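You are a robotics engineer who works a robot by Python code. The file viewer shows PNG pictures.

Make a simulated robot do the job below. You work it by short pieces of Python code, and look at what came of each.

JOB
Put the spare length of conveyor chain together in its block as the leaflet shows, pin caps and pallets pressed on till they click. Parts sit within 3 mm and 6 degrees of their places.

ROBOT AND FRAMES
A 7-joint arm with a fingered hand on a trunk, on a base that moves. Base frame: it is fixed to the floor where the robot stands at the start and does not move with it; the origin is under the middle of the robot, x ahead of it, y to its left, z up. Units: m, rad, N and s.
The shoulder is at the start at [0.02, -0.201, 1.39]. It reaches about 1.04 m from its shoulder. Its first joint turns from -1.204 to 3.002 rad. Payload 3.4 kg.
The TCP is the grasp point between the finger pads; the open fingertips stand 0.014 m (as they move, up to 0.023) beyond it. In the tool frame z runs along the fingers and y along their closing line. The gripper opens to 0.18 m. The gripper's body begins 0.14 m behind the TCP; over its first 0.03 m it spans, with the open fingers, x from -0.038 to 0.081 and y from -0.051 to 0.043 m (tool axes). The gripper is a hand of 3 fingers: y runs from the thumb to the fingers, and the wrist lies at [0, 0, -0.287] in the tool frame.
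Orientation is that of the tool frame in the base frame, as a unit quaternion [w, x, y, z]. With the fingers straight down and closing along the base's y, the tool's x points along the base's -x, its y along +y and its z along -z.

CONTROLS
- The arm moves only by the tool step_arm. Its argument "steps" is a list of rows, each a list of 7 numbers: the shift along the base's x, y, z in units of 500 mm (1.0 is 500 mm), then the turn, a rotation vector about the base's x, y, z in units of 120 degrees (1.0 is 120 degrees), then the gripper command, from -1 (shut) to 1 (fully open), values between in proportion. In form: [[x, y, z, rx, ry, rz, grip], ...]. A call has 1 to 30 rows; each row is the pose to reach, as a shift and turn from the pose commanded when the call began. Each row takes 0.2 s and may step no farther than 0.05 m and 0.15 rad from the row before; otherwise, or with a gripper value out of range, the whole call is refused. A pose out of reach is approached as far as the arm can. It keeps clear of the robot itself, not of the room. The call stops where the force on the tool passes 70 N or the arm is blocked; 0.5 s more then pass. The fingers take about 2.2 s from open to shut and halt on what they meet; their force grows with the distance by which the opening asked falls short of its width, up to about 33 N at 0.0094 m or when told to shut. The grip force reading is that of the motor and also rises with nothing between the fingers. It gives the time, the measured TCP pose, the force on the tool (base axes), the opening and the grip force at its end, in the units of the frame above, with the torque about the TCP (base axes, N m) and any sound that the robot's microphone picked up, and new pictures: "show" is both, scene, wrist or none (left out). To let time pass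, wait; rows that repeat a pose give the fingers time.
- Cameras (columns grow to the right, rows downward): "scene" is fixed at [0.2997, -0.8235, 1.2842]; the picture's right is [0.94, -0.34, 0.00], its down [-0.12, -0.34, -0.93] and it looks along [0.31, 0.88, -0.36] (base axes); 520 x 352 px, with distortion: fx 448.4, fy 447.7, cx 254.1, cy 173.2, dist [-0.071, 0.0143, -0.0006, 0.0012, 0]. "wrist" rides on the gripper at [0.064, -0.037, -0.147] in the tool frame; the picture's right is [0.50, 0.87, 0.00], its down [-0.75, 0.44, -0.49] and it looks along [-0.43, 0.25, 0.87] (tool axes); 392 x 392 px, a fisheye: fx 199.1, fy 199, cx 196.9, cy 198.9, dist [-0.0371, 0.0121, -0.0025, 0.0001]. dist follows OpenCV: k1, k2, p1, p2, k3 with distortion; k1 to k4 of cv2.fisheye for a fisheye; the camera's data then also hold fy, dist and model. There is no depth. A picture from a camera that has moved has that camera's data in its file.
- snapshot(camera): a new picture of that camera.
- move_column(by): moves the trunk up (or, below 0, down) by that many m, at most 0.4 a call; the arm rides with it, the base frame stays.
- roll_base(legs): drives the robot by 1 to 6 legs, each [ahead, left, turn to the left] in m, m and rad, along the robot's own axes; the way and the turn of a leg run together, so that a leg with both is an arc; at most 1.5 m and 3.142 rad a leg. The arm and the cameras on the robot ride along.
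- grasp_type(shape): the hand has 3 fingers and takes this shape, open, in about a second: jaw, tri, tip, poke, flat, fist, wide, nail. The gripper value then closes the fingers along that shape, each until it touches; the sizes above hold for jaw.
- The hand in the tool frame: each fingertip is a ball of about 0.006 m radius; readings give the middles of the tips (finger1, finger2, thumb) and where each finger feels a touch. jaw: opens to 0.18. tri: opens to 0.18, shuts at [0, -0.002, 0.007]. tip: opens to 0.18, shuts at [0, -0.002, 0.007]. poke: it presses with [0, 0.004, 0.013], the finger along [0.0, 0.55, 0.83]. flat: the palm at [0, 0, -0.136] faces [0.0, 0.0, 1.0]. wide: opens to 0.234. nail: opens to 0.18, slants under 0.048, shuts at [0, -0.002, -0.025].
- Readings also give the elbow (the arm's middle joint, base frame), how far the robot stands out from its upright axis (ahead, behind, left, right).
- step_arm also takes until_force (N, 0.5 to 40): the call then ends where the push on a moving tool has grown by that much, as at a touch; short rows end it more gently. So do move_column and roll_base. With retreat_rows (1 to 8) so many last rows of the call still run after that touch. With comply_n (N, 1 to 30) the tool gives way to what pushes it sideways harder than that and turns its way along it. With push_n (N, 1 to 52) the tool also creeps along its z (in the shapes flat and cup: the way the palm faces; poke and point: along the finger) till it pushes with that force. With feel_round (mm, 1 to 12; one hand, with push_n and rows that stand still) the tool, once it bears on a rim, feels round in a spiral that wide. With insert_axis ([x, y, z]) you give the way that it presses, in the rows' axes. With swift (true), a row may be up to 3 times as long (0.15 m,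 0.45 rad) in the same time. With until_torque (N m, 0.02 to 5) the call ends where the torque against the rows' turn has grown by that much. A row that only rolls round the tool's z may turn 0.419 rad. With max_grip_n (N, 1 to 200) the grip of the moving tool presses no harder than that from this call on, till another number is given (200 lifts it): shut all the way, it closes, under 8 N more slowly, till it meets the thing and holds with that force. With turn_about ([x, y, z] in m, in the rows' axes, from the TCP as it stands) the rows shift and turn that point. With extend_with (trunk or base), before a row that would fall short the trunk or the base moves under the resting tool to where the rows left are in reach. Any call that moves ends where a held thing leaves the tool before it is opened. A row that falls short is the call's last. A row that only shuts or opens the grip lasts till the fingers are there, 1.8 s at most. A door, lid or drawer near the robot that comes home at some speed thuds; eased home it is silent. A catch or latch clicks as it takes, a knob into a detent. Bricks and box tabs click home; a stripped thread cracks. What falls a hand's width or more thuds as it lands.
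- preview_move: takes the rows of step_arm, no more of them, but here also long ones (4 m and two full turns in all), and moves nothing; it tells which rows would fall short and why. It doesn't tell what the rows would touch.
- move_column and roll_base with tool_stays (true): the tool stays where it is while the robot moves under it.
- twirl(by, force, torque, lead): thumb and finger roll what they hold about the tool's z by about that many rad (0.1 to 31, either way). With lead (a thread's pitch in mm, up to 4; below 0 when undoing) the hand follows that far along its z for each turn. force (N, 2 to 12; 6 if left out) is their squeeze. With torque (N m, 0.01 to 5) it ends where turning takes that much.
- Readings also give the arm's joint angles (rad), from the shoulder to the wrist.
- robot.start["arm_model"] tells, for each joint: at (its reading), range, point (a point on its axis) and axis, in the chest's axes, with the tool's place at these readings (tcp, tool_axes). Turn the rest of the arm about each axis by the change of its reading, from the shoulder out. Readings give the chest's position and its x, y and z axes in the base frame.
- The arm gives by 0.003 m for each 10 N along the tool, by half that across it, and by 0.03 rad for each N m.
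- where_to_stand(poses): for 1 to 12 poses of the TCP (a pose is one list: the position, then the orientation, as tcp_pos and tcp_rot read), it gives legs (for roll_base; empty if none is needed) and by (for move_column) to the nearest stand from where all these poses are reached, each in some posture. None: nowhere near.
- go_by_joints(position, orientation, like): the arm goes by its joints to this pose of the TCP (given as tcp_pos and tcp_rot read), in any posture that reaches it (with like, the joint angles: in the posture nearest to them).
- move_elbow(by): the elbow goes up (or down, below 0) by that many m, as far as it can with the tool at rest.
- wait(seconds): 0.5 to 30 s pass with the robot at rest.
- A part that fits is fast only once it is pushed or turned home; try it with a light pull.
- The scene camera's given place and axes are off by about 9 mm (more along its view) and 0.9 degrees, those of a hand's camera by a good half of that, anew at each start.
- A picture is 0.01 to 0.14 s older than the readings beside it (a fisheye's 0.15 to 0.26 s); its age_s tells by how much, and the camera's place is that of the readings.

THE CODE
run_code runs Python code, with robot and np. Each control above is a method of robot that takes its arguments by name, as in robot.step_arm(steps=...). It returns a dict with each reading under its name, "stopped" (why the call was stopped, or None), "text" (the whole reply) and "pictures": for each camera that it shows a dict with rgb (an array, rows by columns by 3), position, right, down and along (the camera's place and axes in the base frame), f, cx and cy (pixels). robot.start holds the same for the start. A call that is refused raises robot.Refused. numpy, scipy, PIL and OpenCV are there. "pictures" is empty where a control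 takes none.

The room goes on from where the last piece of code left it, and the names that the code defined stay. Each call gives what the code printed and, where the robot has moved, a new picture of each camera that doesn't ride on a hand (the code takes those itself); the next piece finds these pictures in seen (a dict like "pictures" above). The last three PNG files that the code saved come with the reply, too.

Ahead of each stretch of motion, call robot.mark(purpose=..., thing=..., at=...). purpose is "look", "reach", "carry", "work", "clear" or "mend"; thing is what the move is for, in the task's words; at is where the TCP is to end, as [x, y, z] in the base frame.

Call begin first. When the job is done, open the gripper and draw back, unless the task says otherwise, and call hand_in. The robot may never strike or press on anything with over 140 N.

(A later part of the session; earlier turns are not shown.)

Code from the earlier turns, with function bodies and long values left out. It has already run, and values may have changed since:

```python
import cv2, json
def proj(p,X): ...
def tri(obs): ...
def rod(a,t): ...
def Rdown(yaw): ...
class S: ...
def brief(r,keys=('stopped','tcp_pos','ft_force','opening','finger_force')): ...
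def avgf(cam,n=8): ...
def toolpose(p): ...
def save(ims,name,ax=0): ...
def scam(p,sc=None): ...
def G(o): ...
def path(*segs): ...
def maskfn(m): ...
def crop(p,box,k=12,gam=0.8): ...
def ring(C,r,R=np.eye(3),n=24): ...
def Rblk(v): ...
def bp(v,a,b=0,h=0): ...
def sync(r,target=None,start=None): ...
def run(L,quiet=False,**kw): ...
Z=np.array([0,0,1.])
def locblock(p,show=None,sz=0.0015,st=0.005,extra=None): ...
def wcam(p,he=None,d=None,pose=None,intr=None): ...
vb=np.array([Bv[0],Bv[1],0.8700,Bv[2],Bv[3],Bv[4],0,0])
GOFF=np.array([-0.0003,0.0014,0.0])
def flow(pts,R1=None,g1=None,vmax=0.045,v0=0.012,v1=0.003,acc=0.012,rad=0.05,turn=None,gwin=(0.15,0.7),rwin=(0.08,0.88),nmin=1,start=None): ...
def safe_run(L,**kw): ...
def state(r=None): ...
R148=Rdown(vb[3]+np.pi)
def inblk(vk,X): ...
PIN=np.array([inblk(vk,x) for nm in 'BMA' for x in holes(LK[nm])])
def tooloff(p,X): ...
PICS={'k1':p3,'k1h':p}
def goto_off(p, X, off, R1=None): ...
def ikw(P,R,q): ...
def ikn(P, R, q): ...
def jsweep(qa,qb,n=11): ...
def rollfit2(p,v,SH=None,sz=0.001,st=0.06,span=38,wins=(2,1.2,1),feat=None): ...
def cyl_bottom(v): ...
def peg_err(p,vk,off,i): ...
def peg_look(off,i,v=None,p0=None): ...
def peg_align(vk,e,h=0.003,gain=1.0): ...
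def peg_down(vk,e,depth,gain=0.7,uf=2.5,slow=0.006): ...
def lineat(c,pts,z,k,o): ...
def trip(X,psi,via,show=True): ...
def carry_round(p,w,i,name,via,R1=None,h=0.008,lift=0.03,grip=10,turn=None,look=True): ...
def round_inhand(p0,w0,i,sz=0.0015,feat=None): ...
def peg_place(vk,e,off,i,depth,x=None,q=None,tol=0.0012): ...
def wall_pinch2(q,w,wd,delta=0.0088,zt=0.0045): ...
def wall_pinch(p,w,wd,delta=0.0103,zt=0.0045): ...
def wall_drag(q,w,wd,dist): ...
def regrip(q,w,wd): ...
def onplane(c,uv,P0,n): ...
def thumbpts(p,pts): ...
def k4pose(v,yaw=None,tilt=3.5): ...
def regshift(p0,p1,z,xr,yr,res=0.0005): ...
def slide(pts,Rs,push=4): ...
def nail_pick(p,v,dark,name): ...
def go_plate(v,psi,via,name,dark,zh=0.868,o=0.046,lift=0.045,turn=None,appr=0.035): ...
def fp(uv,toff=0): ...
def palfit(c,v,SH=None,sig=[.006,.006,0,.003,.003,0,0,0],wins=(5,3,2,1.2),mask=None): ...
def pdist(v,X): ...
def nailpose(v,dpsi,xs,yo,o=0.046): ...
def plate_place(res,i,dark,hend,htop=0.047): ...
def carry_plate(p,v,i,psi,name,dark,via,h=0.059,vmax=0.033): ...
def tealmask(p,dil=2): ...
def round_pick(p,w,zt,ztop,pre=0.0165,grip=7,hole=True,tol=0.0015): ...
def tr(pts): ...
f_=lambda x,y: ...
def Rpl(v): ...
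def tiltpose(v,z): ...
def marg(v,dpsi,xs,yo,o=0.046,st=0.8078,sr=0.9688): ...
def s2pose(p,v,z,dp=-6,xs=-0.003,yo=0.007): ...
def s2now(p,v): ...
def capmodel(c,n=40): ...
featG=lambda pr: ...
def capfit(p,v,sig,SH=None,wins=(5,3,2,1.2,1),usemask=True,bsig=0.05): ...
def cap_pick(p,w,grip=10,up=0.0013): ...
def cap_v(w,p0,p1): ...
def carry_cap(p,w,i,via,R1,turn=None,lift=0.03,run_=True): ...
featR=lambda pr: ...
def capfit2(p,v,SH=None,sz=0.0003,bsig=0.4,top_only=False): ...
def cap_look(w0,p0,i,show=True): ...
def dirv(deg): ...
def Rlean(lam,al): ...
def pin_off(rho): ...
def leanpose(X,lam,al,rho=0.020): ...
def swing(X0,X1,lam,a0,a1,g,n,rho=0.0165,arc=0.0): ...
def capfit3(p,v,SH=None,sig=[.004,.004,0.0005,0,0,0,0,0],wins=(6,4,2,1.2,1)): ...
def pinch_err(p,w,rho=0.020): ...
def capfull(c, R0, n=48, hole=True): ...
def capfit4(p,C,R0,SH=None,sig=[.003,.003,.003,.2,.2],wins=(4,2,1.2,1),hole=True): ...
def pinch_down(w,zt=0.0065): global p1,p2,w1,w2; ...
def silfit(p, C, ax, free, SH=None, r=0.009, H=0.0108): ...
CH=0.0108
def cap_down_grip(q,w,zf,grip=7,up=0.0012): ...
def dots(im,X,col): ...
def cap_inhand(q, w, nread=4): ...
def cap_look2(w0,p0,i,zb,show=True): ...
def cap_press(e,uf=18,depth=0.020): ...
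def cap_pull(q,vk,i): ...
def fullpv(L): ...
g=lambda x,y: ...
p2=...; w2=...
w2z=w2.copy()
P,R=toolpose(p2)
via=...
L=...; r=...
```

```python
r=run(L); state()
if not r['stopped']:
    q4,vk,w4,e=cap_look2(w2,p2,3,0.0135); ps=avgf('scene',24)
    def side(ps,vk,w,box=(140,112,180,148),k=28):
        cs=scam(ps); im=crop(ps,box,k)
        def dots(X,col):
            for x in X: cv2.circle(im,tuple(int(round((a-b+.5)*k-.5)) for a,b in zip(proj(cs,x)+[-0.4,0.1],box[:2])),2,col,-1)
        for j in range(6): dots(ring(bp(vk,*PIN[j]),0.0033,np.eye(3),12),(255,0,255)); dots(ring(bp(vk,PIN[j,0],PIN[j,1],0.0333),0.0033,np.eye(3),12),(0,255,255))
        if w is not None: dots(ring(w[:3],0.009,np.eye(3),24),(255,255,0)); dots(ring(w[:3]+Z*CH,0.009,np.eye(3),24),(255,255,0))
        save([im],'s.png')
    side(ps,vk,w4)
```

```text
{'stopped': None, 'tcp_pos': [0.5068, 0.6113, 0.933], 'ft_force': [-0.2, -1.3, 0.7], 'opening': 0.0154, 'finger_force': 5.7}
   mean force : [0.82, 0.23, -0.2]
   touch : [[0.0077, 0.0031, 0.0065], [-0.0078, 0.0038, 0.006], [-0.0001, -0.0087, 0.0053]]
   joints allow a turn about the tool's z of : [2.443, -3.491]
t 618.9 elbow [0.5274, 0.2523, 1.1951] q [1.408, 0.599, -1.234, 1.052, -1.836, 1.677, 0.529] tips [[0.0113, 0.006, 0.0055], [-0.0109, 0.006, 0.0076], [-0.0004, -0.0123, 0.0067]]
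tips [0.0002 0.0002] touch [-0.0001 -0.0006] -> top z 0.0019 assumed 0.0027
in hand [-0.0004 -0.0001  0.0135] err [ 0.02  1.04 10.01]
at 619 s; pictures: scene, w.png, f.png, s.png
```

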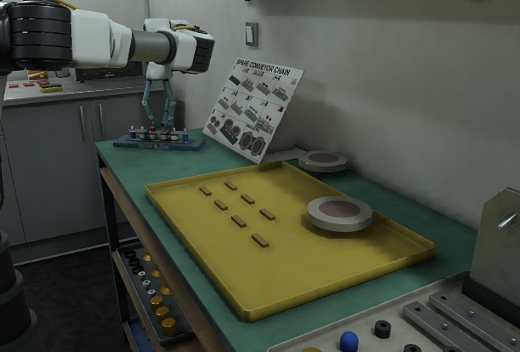

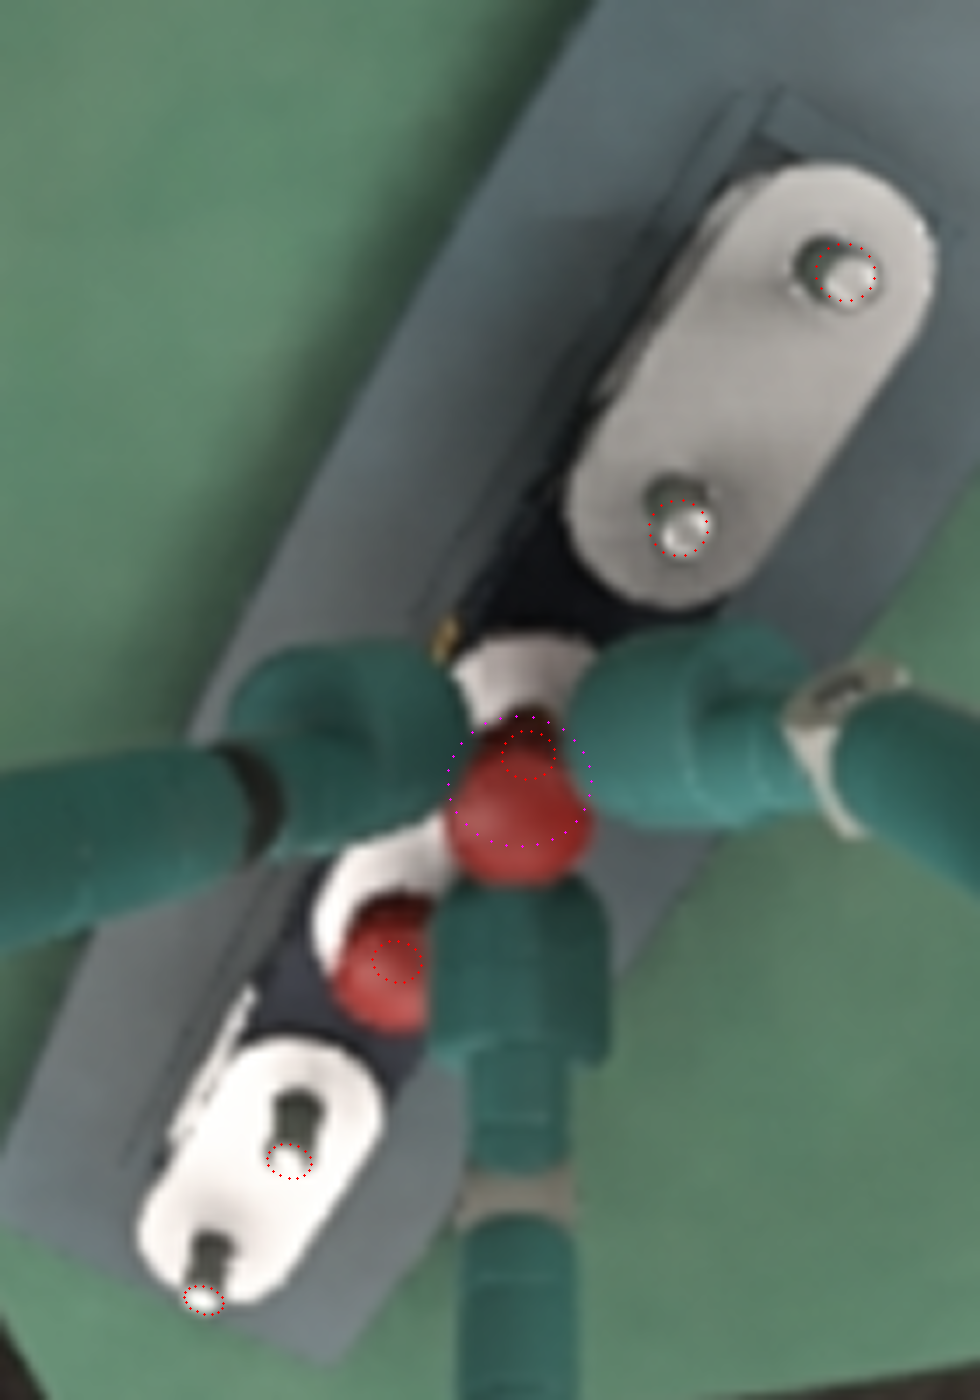

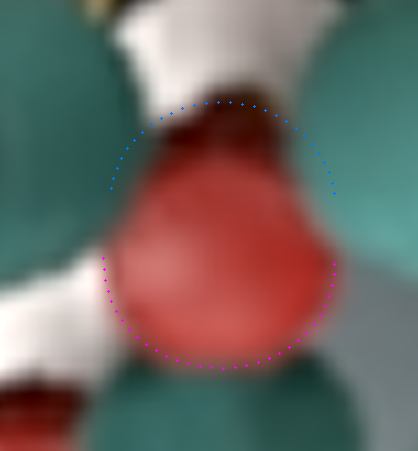

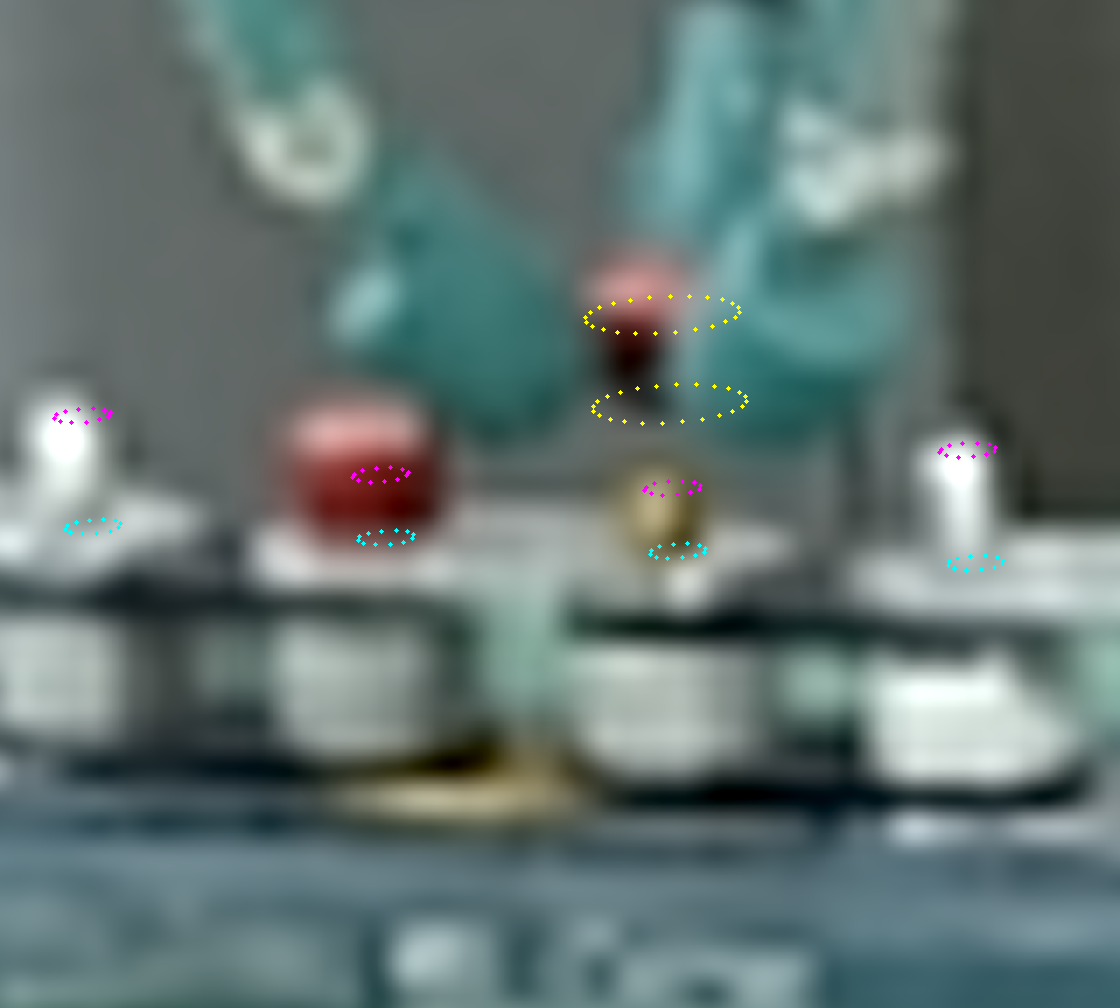

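```python
ZB=0.0124
q4,vk,w4,e=cap_look2(w4,q4,3,ZB,False)
for k in range(3):
    peg_align(vk,e,h=0.0025,gain=0.9 if k==0 else 0.6); q5,vk,w5,e=cap_look2(w4,q4,3,ZB)
    if np.linalg.norm(e[:2])<0.0009: break
if np.linalg.norm(e[:2])<0.0011:
    r=peg_down(vk,e,0.0065,gain=0.4,uf=3,slow=0.0065); q6,vk,w6,e=cap_look2(w5,q5,3,ZB)
ps=avgf('scene',16); side(ps,vk,None)
```

```text
tips [0.0002 0.0002] touch [-0.0001 -0.0006] -> top z 0.0019 assumed 0.0016
in hand [ 0.0001 -0.0003  0.0124] err [ 0.47  1.3  11.09]
tips [0.0007 0.0004] touch [ 0.0004 -0.0009] -> top z 0.001 assumed 0.0016
in hand [ 0.0002 -0.0002  0.0124] err [-0.22  1.13  2.75]
tips [0.0008 0.0003] touch [ 0.0009 -0.0008] -> top z 0.0011 assumed 0.0016
in hand [ 0.0005 -0.0003  0.0124] err [-0.24  0.92  1.33]
tips [-0.0001  0.0001] touch [-0.0001 -0.0001] -> top z 0.0024 assumed 0.0016
in hand [ 0.0001 -0.0003  0.0124] err [-0.79 -0.27  3.83]
{'stopped': None, 'tcp_pos': [0.5057, 0.6087, 0.915], 'ft_force': [-0.9, 0.4, 2.2], 'opening': 0.0154, 'finger_force': 6.2}
   touch : [[0.0079, 0.0034, 0.0059], [-0.0072, 0.0026, 0.0066], [0.001, -0.0088, 0.0064]]
   joints allow a turn about the tool's z of : [2.443, -3.491]
tips [-0.0001 -0.0006] touch [ 0.0006 -0.0009] -> top z 0.0012 assumed 0.0016
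in hand [ 0.0001 -0.0005  0.0124] err [ 0.01 -0.49 -6.03]
at 623 s; pictures: scene, w.png, f.png, s.png
```

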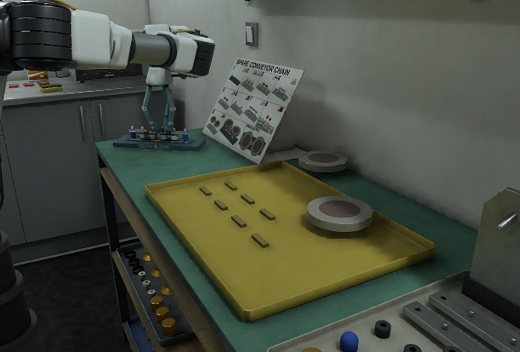

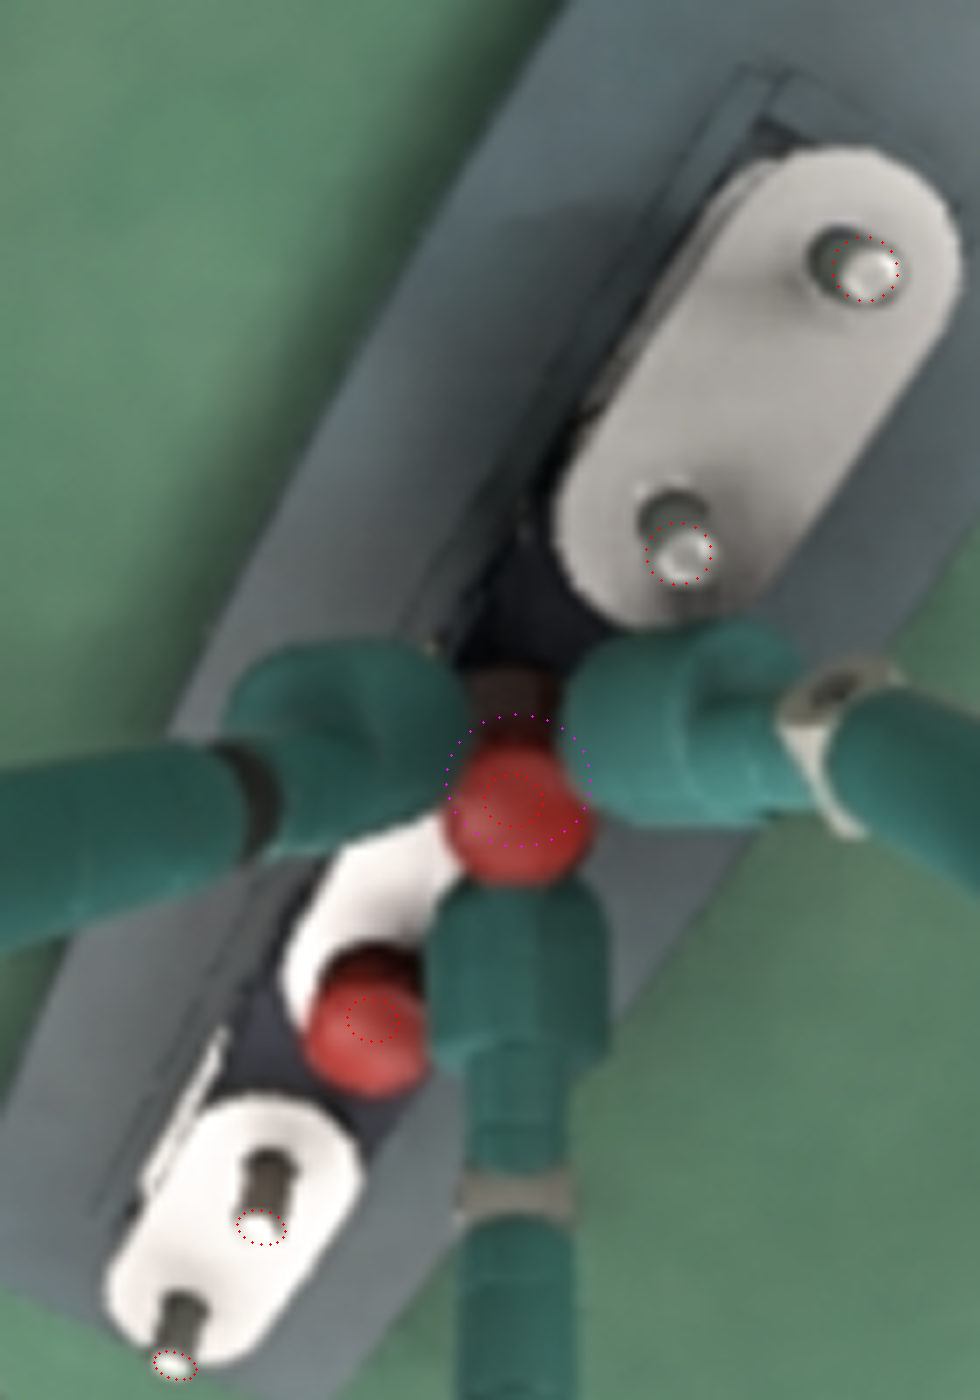

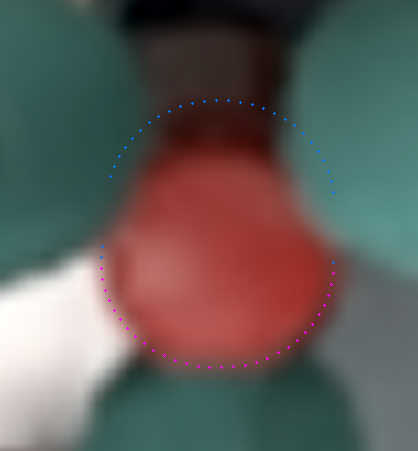

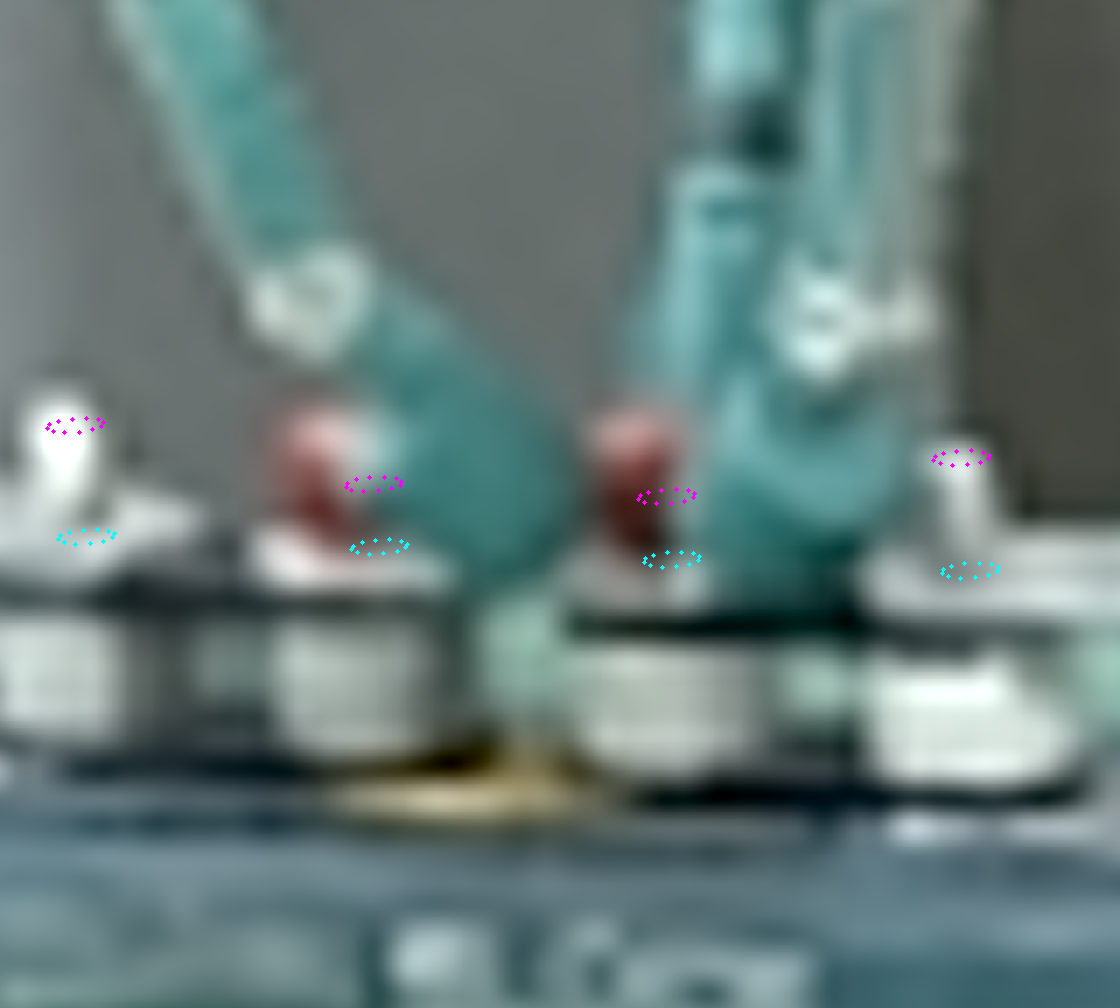

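```python
CI=3
q,vk=cap_press(e); P,R=toolpose(q); e=inblk(vk,P+R@(GOFF+[0,0,0.014]))-PIN[CI]
d=-Rblk(vk)[:,:2]@e[:2]*0.6; d[2]=0
if np.linalg.norm(e[:2])<0.003:
    r=run(path((S.P+d-Z*0.003,S.R,None,1),(S.P+d-Z*(e[2]+0.0096),S.R,None,8)),until_force=18,max_grip_n=15)
    q=avgf('wrist',6); vk,info=locblock(q); P,R=toolpose(q); print('grip centre rel. pin',((inblk(vk,P+R@(GOFF+[0,0,0.014]))-PIN[CI])*1000).round(2))
```

```text
{'stopped': None, 'tcp_pos': [0.5057, 0.6067, 0.9352], 'ft_force': [0.4, -0.5, -0.5], 'opening': 0.0, 'finger_force': 7.9}
   joints allow a turn about the tool's z of : [2.443, -3.491]
[[0.0045, 0.0035, 0.0079], [-0.0036, 0.0028, 0.008], [-0.0005, -0.0045, 0.0071]]
grip centre rel. pin [ 0.91 -1.7  10.65]
{'stopped': "stopped in row 9: the force on the tool changed by as much as was asked; the commanded pose now lies on the row's line, as far along as the tool got", 'tcp_pos': [0.5054, 0.6096, 0.928], 'ft_force': [0.1, -0.8, 4.1], 'opening': 0.0, 'finger_force': 15.3}
   joints allow a turn about the tool's z of : [2.443, -3.491]
   heard : snap
   stopped in row 9 : the force on the tool changed by as much as was asked; the commanded pose now lies on the row's line, as far along as the tool got
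grip centre rel. pin [-1.1   0.35  3.44]
at 629 s; pictures: scene
```

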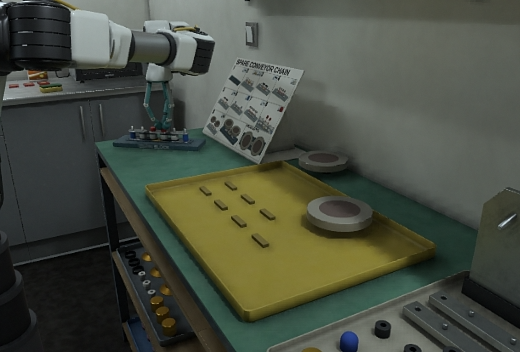

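```python
Pb=cap_pull(q,vk,3)
ps=avgf('scene',40); PICS['sc_pal']=ps
save([crop(ps,(295,185,385,245),14,0.55),crop(ps,(285,140,375,185),14,0.55)],'t.png')
```

```text
down None None
{'stopped': None, 'tcp_pos': [0.5065, 0.6079, 0.9166], 'ft_force': [0.6, 1.2, 0.5], 'opening': 0.0158, 'finger_force': 5.8}
   mean force : [0.33, -0.3, 0.13]
   touch : [[0.0059, 0.004, 0.0072], [-0.0086, 0.0037, 0.0067], [-0.0002, -0.0101, 0.0071]]
   joints allow a turn about the tool's z of : [2.443, -3.491]
{'stopped': "stopped in row 4: the force on the tool changed by as much as was asked; the commanded pose now lies on the row's line, as far along as the tool got", 'tcp_pos': [0.5064, 0.6074, 0.9182], 'ft_force': [-0.2, -0.8, -0.3], 'opening': 0.0158, 'finger_force': 6.6}
   touch : [[0.0065, 0.0043, 0.0068], [-0.0085, 0.0036, 0.007], [-0.0005, -0.0098, 0.0068]]
   joints allow a turn about the tool's z of : [2.443, -3.491]
   stopped in row 4 : the force on the tool changed by as much as was asked; the commanded pose now lies on the row's line, as far along as the tool got
rise 0.0016
at 634 s; pictures: scene, s.png, t.png
```

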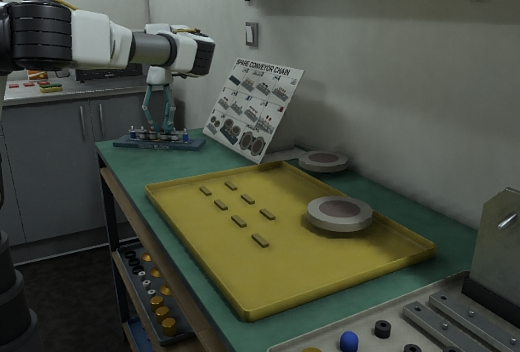

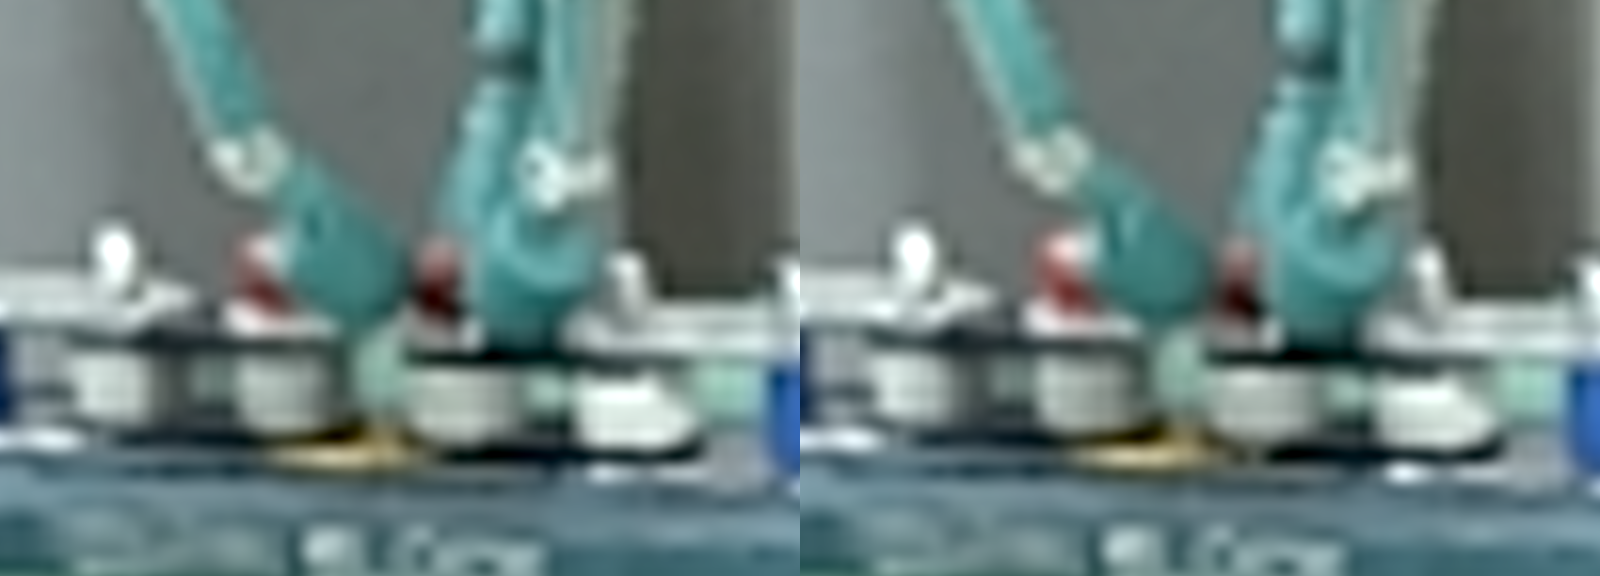

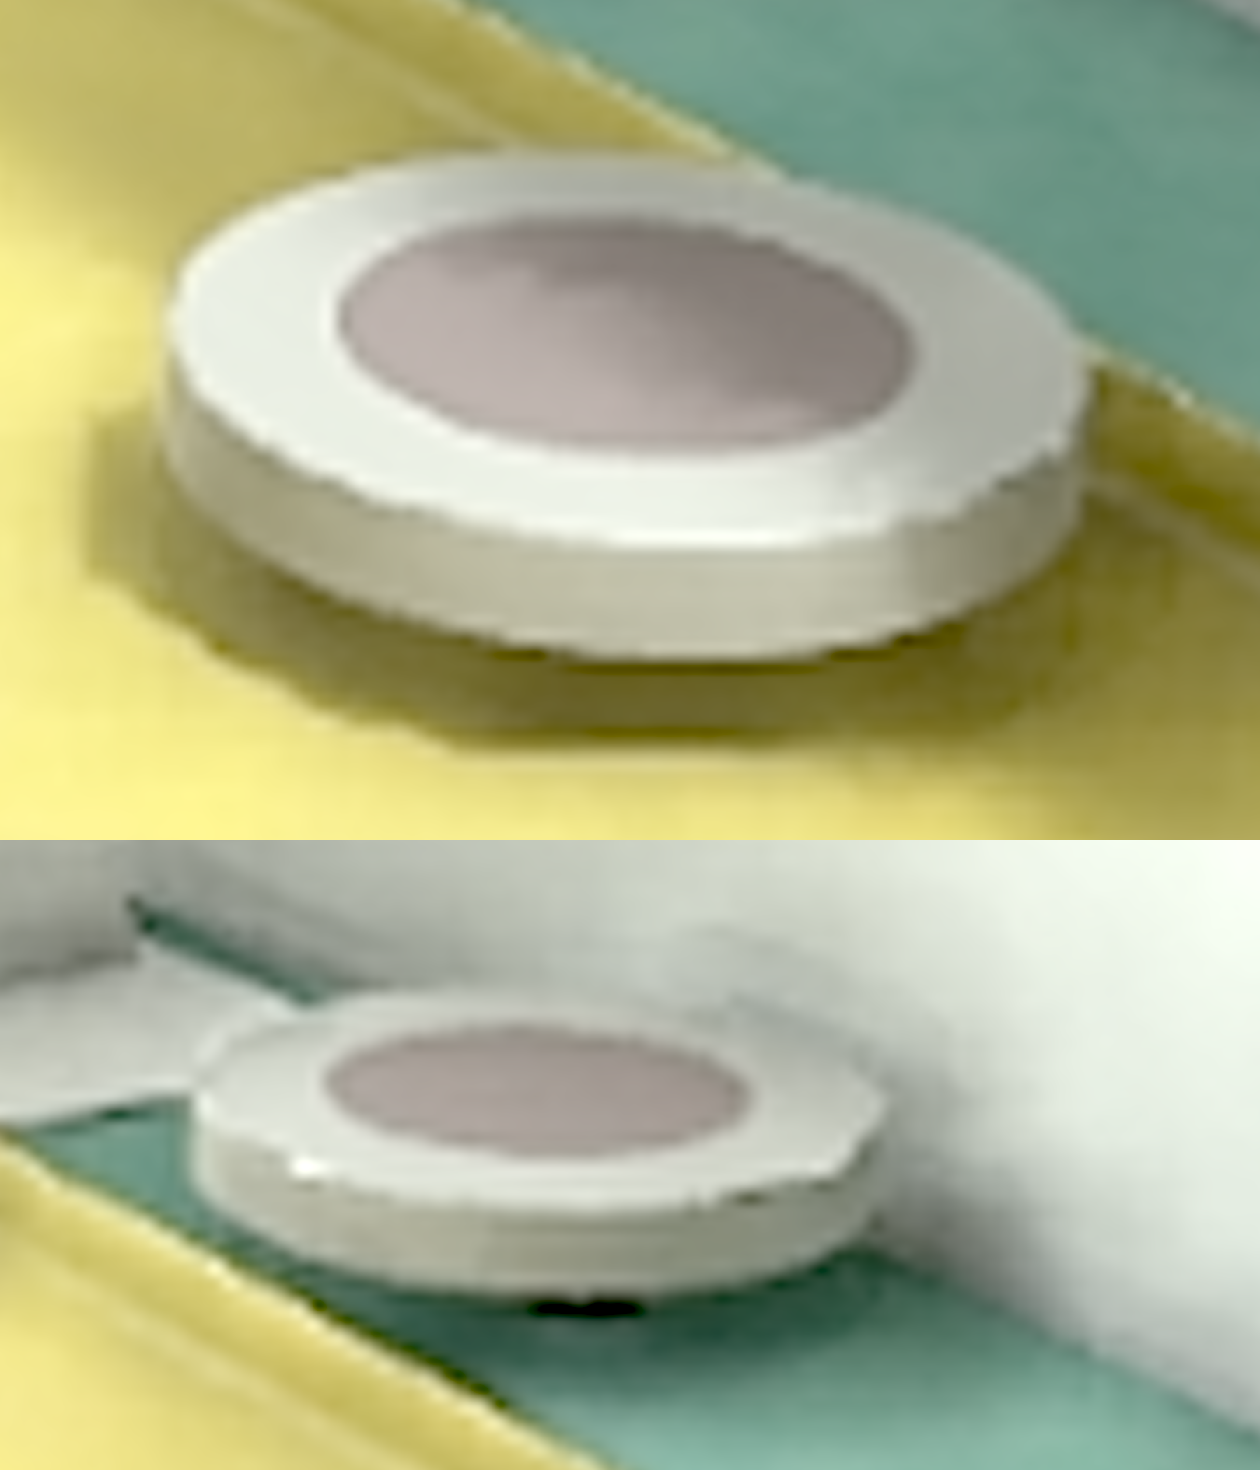

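```python
R157=Rdown(np.radians(157.5)); vp1=np.array([0.747,-0.107,0.891,0.0685,0.043,0.016,0,0])
Pg=np.r_[vp1[:2],0.925]-R157@GOFF
robot.mark(purpose='clear',thing='pin cap',at=[round(S.P[0],3),round(S.P[1],3),0.95])
run([(Pb,S.R,S.g),(Pb,S.R,G(0.024))],quiet=True)
L0=[(S.P+Z*0.008,S.R,G(0.024)),(S.P+Z*0.03,S.R,G(0.024))]
A=flow([np.array([0.52,0.54,0.965]),np.array([0.62,0.12,0.96]),Pg+[-0.02,0.03,0.022],Pg],R157,G(0.158),vmax=0.048,v0=0.022,rad=0.1,start=L0[-1],gwin=(0.25,0.85))
robot.mark(purpose='reach',thing='pallet',at=[0.747,-0.107,0.89])
r=safe_run(L0+A+[A[-1]]*2); state()
p=avgf('wrist',8); SH=[]; PICS['pal1']=p
w,info=palfit(wcam(p),vp1,SH,mask=maskfn(tealmask(p,1))); print(w.round(4),info,tooloff(p,w[:3]).round(4)); save(SH+[cv2.resize(p['rgb'],None,fx=2.5,fy=2.5,interpolation=cv2.INTER_CUBIC)],'w.png',1)
```

```text
{'stopped': None, 'tcp_pos': [0.7479, -0.1069, 0.9255], 'ft_force': [-0.5, 0.0, 0.7], 'opening': 0.1581, 'finger_force': 0.2}
   mean force : [-0.1, -0.33, -0.21]
   joints allow a turn about the tool's z of : [5.411, -2.094]
t 640.3 elbow [0.4388, -0.274, 1.3081] q [1.288, 2.178, -1.611, 1.485, -1.361, 1.281, -0.764] tips [[0.0742, 0.043, 0.008], [-0.0743, 0.0425, 0.0075], [0.0003, -0.0857, 0.0068]]
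[ 0.744  -0.1163  0.891   0.0679  0.0433  0.016   0.      0.    ] {'n': 89, 'N': 90, 'med': 0.18, 'inl': 0.9, 'bias': 0.01} [-0.0012  0.0079  0.0345]
at 640 s; pictures: scene, w.png
```

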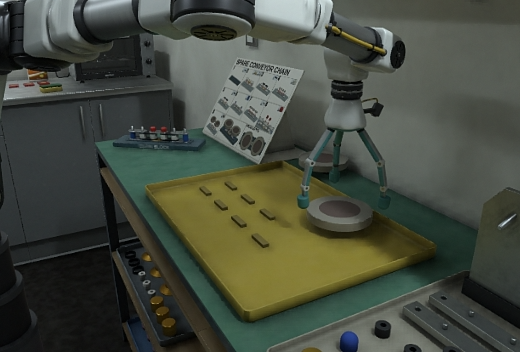

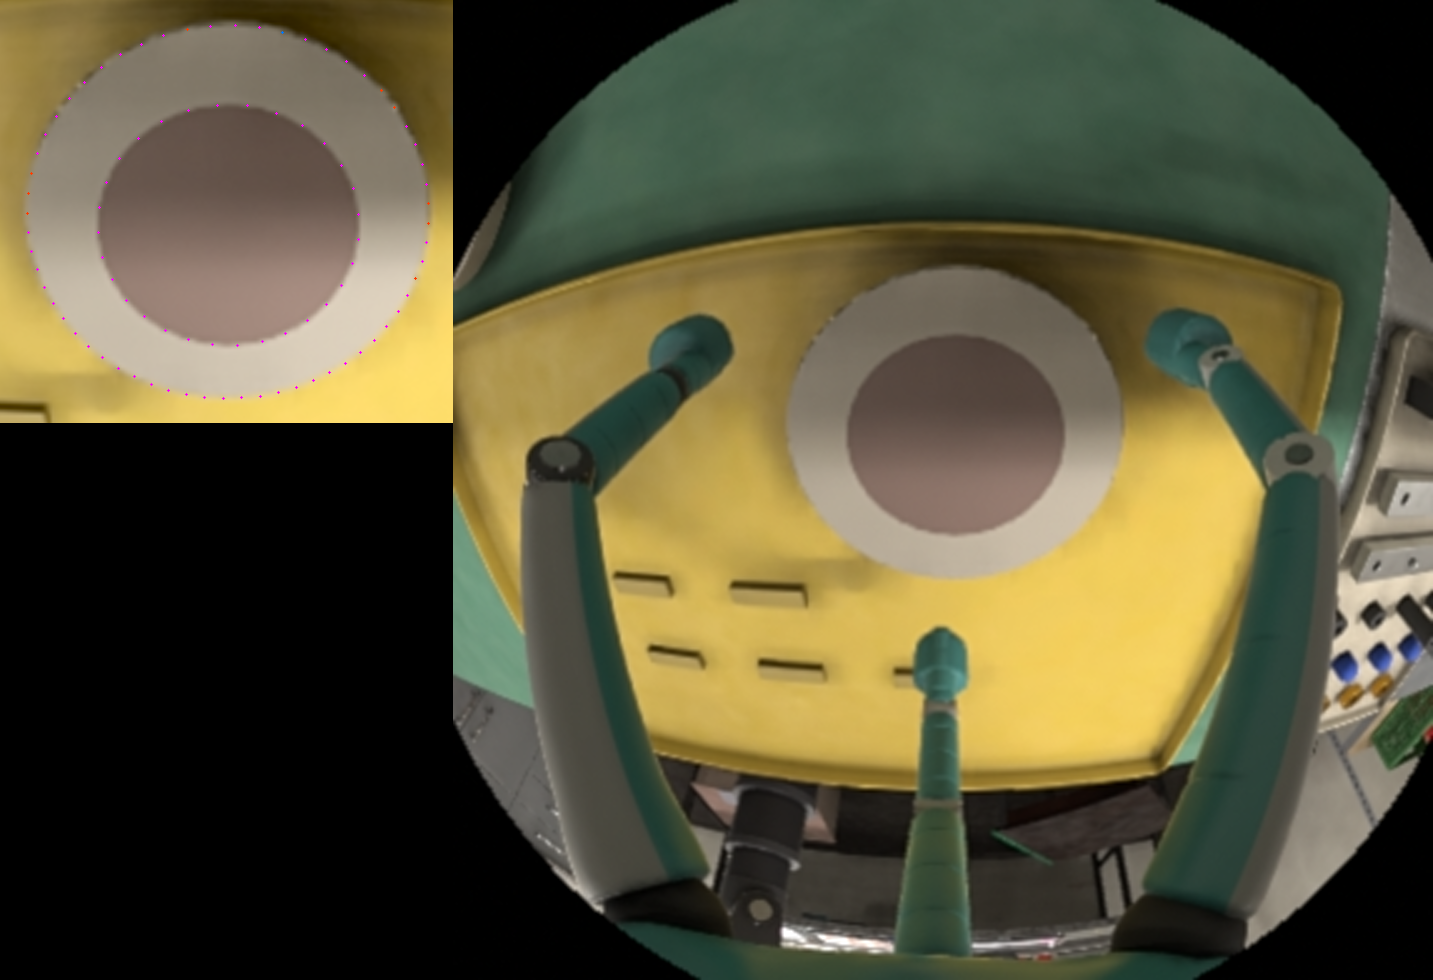

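```python
obs=[]; SH=[]
for k in ('pal1','b2','s2','b1','mid','wh4','k2'):
    pp=PICS[k]; c=wcam(pp); uv=proj(c,w[:3])
    if np.hypot(*(uv-197))>190: continue
    try:
        x,info=palfit(c,w,SH,sig=[.004,.004,.004,0,0,0,0,0],mask=maskfn(tealmask(pp,1)),wins=(4,2,1.2)); print(k,c['position'].round(3),x[:3].round(4),info)
        if info['inl']>0.7: obs.append((c,proj(c,x[:3])))
    except Exception as ex: print(k,ex)
cs=scam(PICS['sc_pal']); x,info=palfit(cs,w,SH,sig=[.004,.004,.004,0,0,0,0,0]); print('scene',x[:3].round(4),info)
print(tri(obs),tri([obs[0],(cs,proj(cs,x[:3]))])); save(SH[:4],'f.png',1)
```

```text
pal1 [ 0.82  -0.105  1.071] [ 0.744  -0.1163  0.891 ] {'n': 89, 'N': 90, 'med': 0.19, 'inl': 0.9, 'bias': 0.01}
b2 [ 0.849 -0.248  1.057] [ 0.7431 -0.1117  0.8922] {'n': 69, 'N': 90, 'med': 0.12, 'inl': 0.87, 'bias': 0.03}
s2 [ 0.906 -0.026  1.008] [ 0.7431 -0.1144  0.8925] {'n': 31, 'N': 90, 'med': 0.11, 'inl': 0.77, 'bias': 0.03}
b1 [ 0.718 -0.02   1.054] [ 0.7458 -0.1154  0.8888] {'n': 85, 'N': 90, 'med': 0.17, 'inl': 0.88, 'bias': 0.02}
mid [ 0.643 -0.097  1.086] [ 0.7457 -0.1152  0.8919] {'n': 53, 'N': 90, 'med': 0.12, 'inl': 0.85, 'bias': 0.06}
k2 [ 0.875 -0.207  1.014] [ 0.7407 -0.1142  0.892 ] {'n': 63, 'N': 90, 'med': 0.14, 'inl': 0.87, 'bias': 0.03}
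scene [ 0.7478 -0.1059  0.8903] {'n': 90, 'N': 90, 'med': 0.19, 'inl': 0.94, 'bias': 0.05}
(array([ 0.7445, -0.1146,  0.8938]), [1.7, 1.3, 0.9, 1.9, 0.5, 2.0]) (array([ 0.7439, -0.1151,  0.8942]), [1.7, 1.7])
at 640 s; pictures: f.png
```

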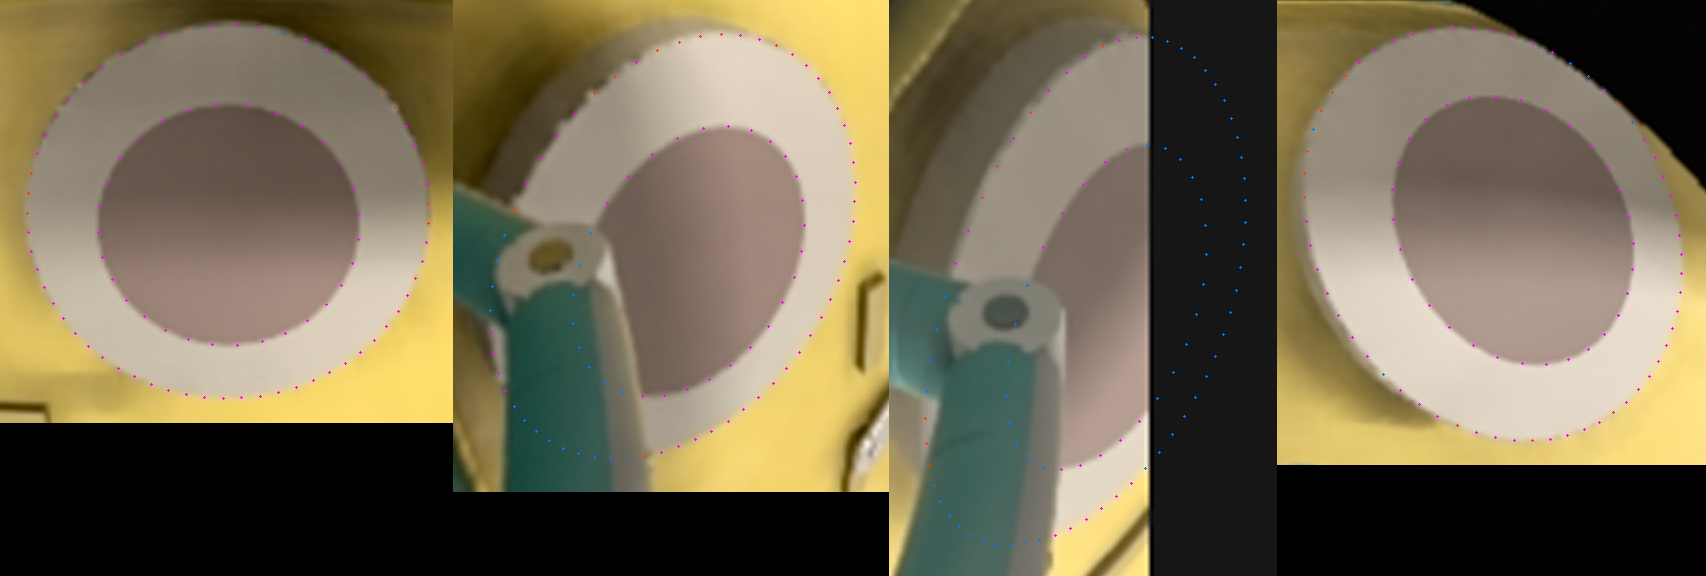

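```python
def pfit(p,v,sig=[.004,.004,.0015,0,0,0,0,0],SH=None,wins=(5,3,2,1.2,1)): return palfit(wcam(p),v,SH,sig=sig,mask=maskfn(tealmask(p,1)),wins=wins)
w[2]=0.8932; w,info=pfit(p,w,[.004,.004,0,.002,.002,0,0,0]); print(w.round(4))
P1=goto_off(p,w[:3],[0,0,-0.001]); d=P1-S.P
r=run(path((S.P+[d[0],d[1],-0.012],S.R,None,2),(P1+Z*0.006,S.R,None,2),(P1,S.R,None,2)),until_force=3)
q=avgf('wrist',8); SH=[]; w1,info=pfit(q,w,SH=SH); o=tooloff(q,w1[:3]); print(w1.round(4),info,o.round(4))
if not r['stopped'] and np.linalg.norm(o[:2])<0.005:
    P1=goto_off(q,w1[:3],[0,0,-0.001]); P1=S.P+(P1-S.P)*0.8 if np.linalg.norm(P1-S.P)>0.0012 else S.P
    r=run([(P1,S.R,G(0.146)),(P1,S.R,-1.0+0*S.g)] if False else [(P1,S.R,G(0.146)),(P1,S.R,G(0.12)),(P1,S.R,G(0.12))],max_grip_n=15); print(r['fingertips'])
    p2=avgf('wrist',8); w2,info=pfit(p2,w1,SH=SH); print(w2.round(4),info,tooloff(p2,w2[:3]).round(4))
save(SH,'w.png',1)
```

```text
[ 0.7449 -0.1162  0.8932  0.0671  0.0427  0.016   0.      0.    ]
{'stopped': None, 'tcp_pos': [0.7449, -0.1124, 0.893], 'ft_force': [-0.1, -0.1, -0.1], 'opening': 0.1581, 'finger_force': 0.0}
   joints allow a turn about the tool's z of : [5.411, -2.094]
[ 0.745  -0.115   0.8926  0.0671  0.0427  0.016   0.      0.    ] {'n': 87, 'N': 90, 'med': 0.16, 'inl': 0.85, 'bias': -0.01} [0.0008 0.0017 0.0013]
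{'stopped': None, 'tcp_pos': [0.7447, -0.1113, 0.8893], 'ft_force': [-0.6, 1.3, 0.5], 'opening': 0.1269, 'finger_force': 14.9}
   mean force : [-0.12, 0.91, 0.3]
   touch : [[0.0588, 0.0339, 0.0071], [-0.0586, 0.0333, 0.0085], [0.0, -0.0647, 0.0069]]
   joints allow a turn about the tool's z of : [5.411, -2.094]
[[0.0624, 0.0363, 0.0072], [-0.0609, 0.0358, 0.0069], [0.0001, -0.0689, 0.0069]]
[ 0.7441 -0.1165  0.8931  0.0671  0.0427  0.016   0.      0.    ] {'n': 85, 'N': 90, 'med': 0.19, 'inl': 0.87, 'bias': 0.02} [ 0.0006  0.0012 -0.0021]
at 644 s; pictures: scene, w.png
```

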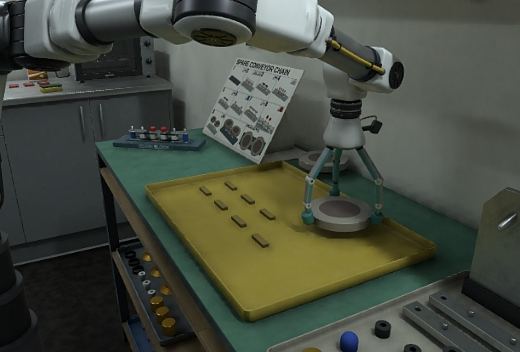

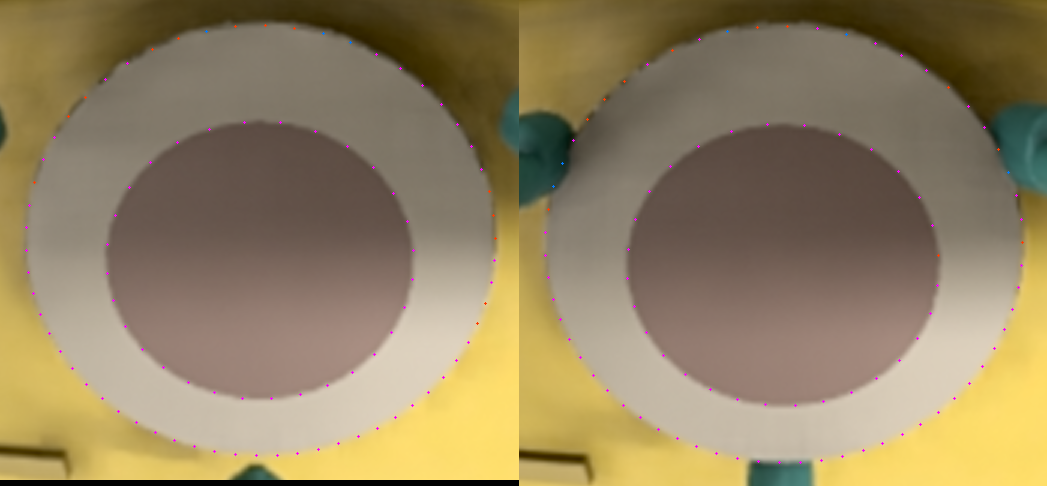

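```python
def viewpose(X,tilt,psi):
    d=scam(ps)['position']-X; az=np.degrees(np.arctan2(d[1],d[0])); el=np.degrees(np.arctan2(d[2],np.hypot(*d[:2])))
    return rod(np.cross(Z,dirv(az+180)),np.radians(tilt))@Rdown(np.radians(psi)),tilt-el,np.linalg.norm(d)
for X,tilt in (([0.64,-0.12,1.0],50),([0.64,-0.12,1.0],60),([0.62,-0.05,1.0],50),([0.62,-0.05,1.03],45),([0.66,-0.15,1.0],55),([0.60,0.05,1.03],45)):
    X=np.array(X); Rv,ang,dist=viewpose(X,tilt,157.5)
    L=path((S.P+Z*0.03,S.R,None,3)); L+=flow([S.P+[-0.02,0,0.07],X],Rv,vmax=0.025,start=L[-1],rwin=(0.2,1.0))
    B=flow([np.array([0.52,0.35,1.0]),np.array([0.43,0.655,0.97])],R148,vmax=0.04,start=L[-1])
    print(X,tilt,round(ang),round(dist,2),len(L),fullpv(L)[:120],'|',fullpv(L+B)[:60])
```

```text
[ 0.64 -0.12  1.  ] 50 30 0.85 12 every row is in reach | would fall short: row 27, 28, 29, 30 (row 27: joint 1, 2 at 
[ 0.64 -0.12  1.  ] 60 40 0.85 13 every row is in reach | would fall short: row 27, 28, 29, 30 (row 27: joint 1, 2 at 
[ 0.62 -0.05  1.  ] 50 31 0.91 12 every row is in reach | would fall short: row 27, 28, 29, 30 (row 27: joint 1, 2 at 
[ 0.62 -0.05  1.03] 45 28 0.9 13 every row is in reach | would fall short: row 27, 28, 29, 30 (row 27: joint 1, 2 at 
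[ 0.66 -0.15  1.  ] 55 35 0.84 12 every row is in reach | would fall short: row 27, 28, 29, 30 (row 27: joint 1, 2 at 
[0.6  0.05 1.03] 45 30 0.98 16 every row is in reach | would fall short: row 26, 27, 28, 29, 30 (row 26: joint 1, 2
at 644 s; pictures: scene
```

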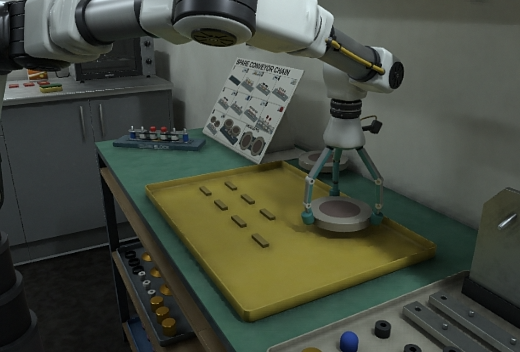

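```python
cam=scam(ps)['position']; out=[]
for X in ([0.68,-0.14,0.99],[0.62,-0.05,0.99],[0.74,-0.20,0.99]):
  X=np.array(X); d=cam-X; az=np.degrees(np.arctan2(d[1],d[0]))
  for tilt,D in ((40,0),(45,25),(55,35),(60,45),(70,45),(70,55)):
    Rv=rod(np.cross(Z,dirv(az+D+180)),np.radians(tilt))@Rdown(np.radians(157.5)); ang=np.degrees(np.arcsin(Rv[:,2]@d/np.linalg.norm(d)))
    L=path((S.P+Z*0.03,S.R,None,1)); L+=flow([S.P+[-0.02,0,0.07],X],Rv,vmax=0.025,start=L[-1],rwin=(0.2,1.0))
    B=flow([np.array([0.55,0.25,1.0]),np.array([0.43,0.655,0.97])],R148,vmax=0.04,start=L[-1],rwin=(0,0.6))
    print(X,tilt,D,'under',round(ang),'dist',round(np.linalg.norm(d),2),fullpv(L+B)[:70])
```

```text
[ 0.68 -0.14  0.99] 40 0 under 20 dist 0.86 every row is in reach
[ 0.68 -0.14  0.99] 45 25 under 21 dist 0.86 every row is in reach
[ 0.68 -0.14  0.99] 55 35 under 25 dist 0.86 every row is in reach
[ 0.68 -0.14  0.99] 60 45 under 23 dist 0.86 would fall short: row 27, 28, 29, 30 (row 27: joint 1, 2 at its end (1
[ 0.68 -0.14  0.99] 70 45 under 30 dist 0.86 would fall short: row 27, 28, 29, 30 (row 27: joint 1, 2 at its end (1
[ 0.68 -0.14  0.99] 70 55 under 23 dist 0.86 would fall short: row 27, 28, 29, 30 (row 27: joint 1, 2 at its end (1
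[ 0.62 -0.05  0.99] 40 0 under 21 dist 0.91 every row is in reach
[ 0.62 -0.05  0.99] 45 25 under 22 dist 0.91 would fall short: row 26, 27, 28, 29, 30 (row 26: joint 1, 2 at its en
[ 0.62 -0.05  0.99] 55 35 under 26 dist 0.91 would fall short: row 26, 27, 28, 29, 30 (row 26: joint 1, 2 at its en
[ 0.62 -0.05  0.99] 60 45 under 24 dist 0.91 would fall short: row 27, 28, 29, 30 (row 27: joint 1, 2 at its end (1
[ 0.62 -0.05  0.99] 70 45 under 31 dist 0.91 would fall short: row 27, 28, 29, 30 (row 27: joint 1, 2 at its end (1
[ 0.62 -0.05  0.99] 70 55 under 23 dist 0.91 would fall short: row 27, 28, 29, 30 (row 27: joint 1, 2 at its end (1
[ 0.74 -0.2   0.99] 40 0 under 19 dist 0.84 every row is in reach
[ 0.74 -0.2   0.99] 45 25 under 20 dist 0.84 every row is in reach
[ 0.74 -0.2   0.99] 55 35 under 25 dist 0.84 every row is in reach
[ 0.74 -0.2   0.99] 60 45 under 23 dist 0.84 every row is in reach
[ 0.74 -0.2   0.99] 70 45 under 30 dist 0.84 would fall short: row 27, 28, 29, 30 (row 27: joint 1, 2 at its end (1
[ 0.74 -0.2   0.99] 70 55 under 22 dist 0.84 every row is in reach
at 644 s; pictures: scene
```

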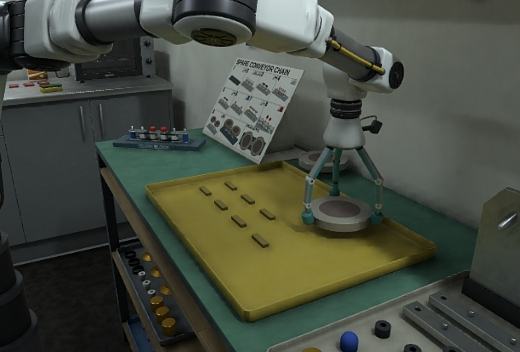

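```python
X=np.array([0.68,-0.14,0.99]); d=cam-X; az=np.degrees(np.arctan2(d[1],d[0]))
Rv=rod(np.cross(Z,dirv(az+35+180)),np.radians(55))@Rdown(np.radians(157.5))
robot.mark(purpose='look',thing='pallet',at=X.round(3).tolist())
L=path((S.P+Z*0.004,S.R,None,1),(S.P+Z*0.03,S.R,None,3)); L+=flow([S.P+[-0.02,0,0.07],X],Rv,vmax=0.025,start=L[-1],rwin=(0.15,1.0)); L+=[L[-1]]*2
r=safe_run(L,max_grip_n=20); state()
pv1=avgf('wrist',8); sv1=avgf('scene',48)
uv=proj(scam(sv1),X).round().astype(int); save([crop(sv1,(uv[0]-50,uv[1]-45,uv[0]+50,uv[1]+45),12,0.55)],'s.png')
```

```text
{'stopped': None, 'tcp_pos': [0.6792, -0.1398, 0.9892], 'ft_force': [-0.4, -0.7, -2.7], 'opening': 0.1254, 'finger_force': 18.8}
   mean force : [0.01, -0.08, -2.48]
   touch : [[0.059, 0.0356, 0.0084], [-0.0584, 0.0351, 0.008], [0.0001, -0.0646, 0.0071]]
   joints allow a turn about the tool's z of : [3.142, -2.967]
t 647.9 elbow [0.5199, -0.1751, 1.3593] q [0.654, 1.969, -1.114, 1.85, -1.885, 1.869, -0.072] tips [[0.0602, 0.0369, 0.0077], [-0.0609, 0.0358, 0.0069], [0.0006, -0.0675, 0.0078]]
at 648 s; pictures: scene, s.png
```

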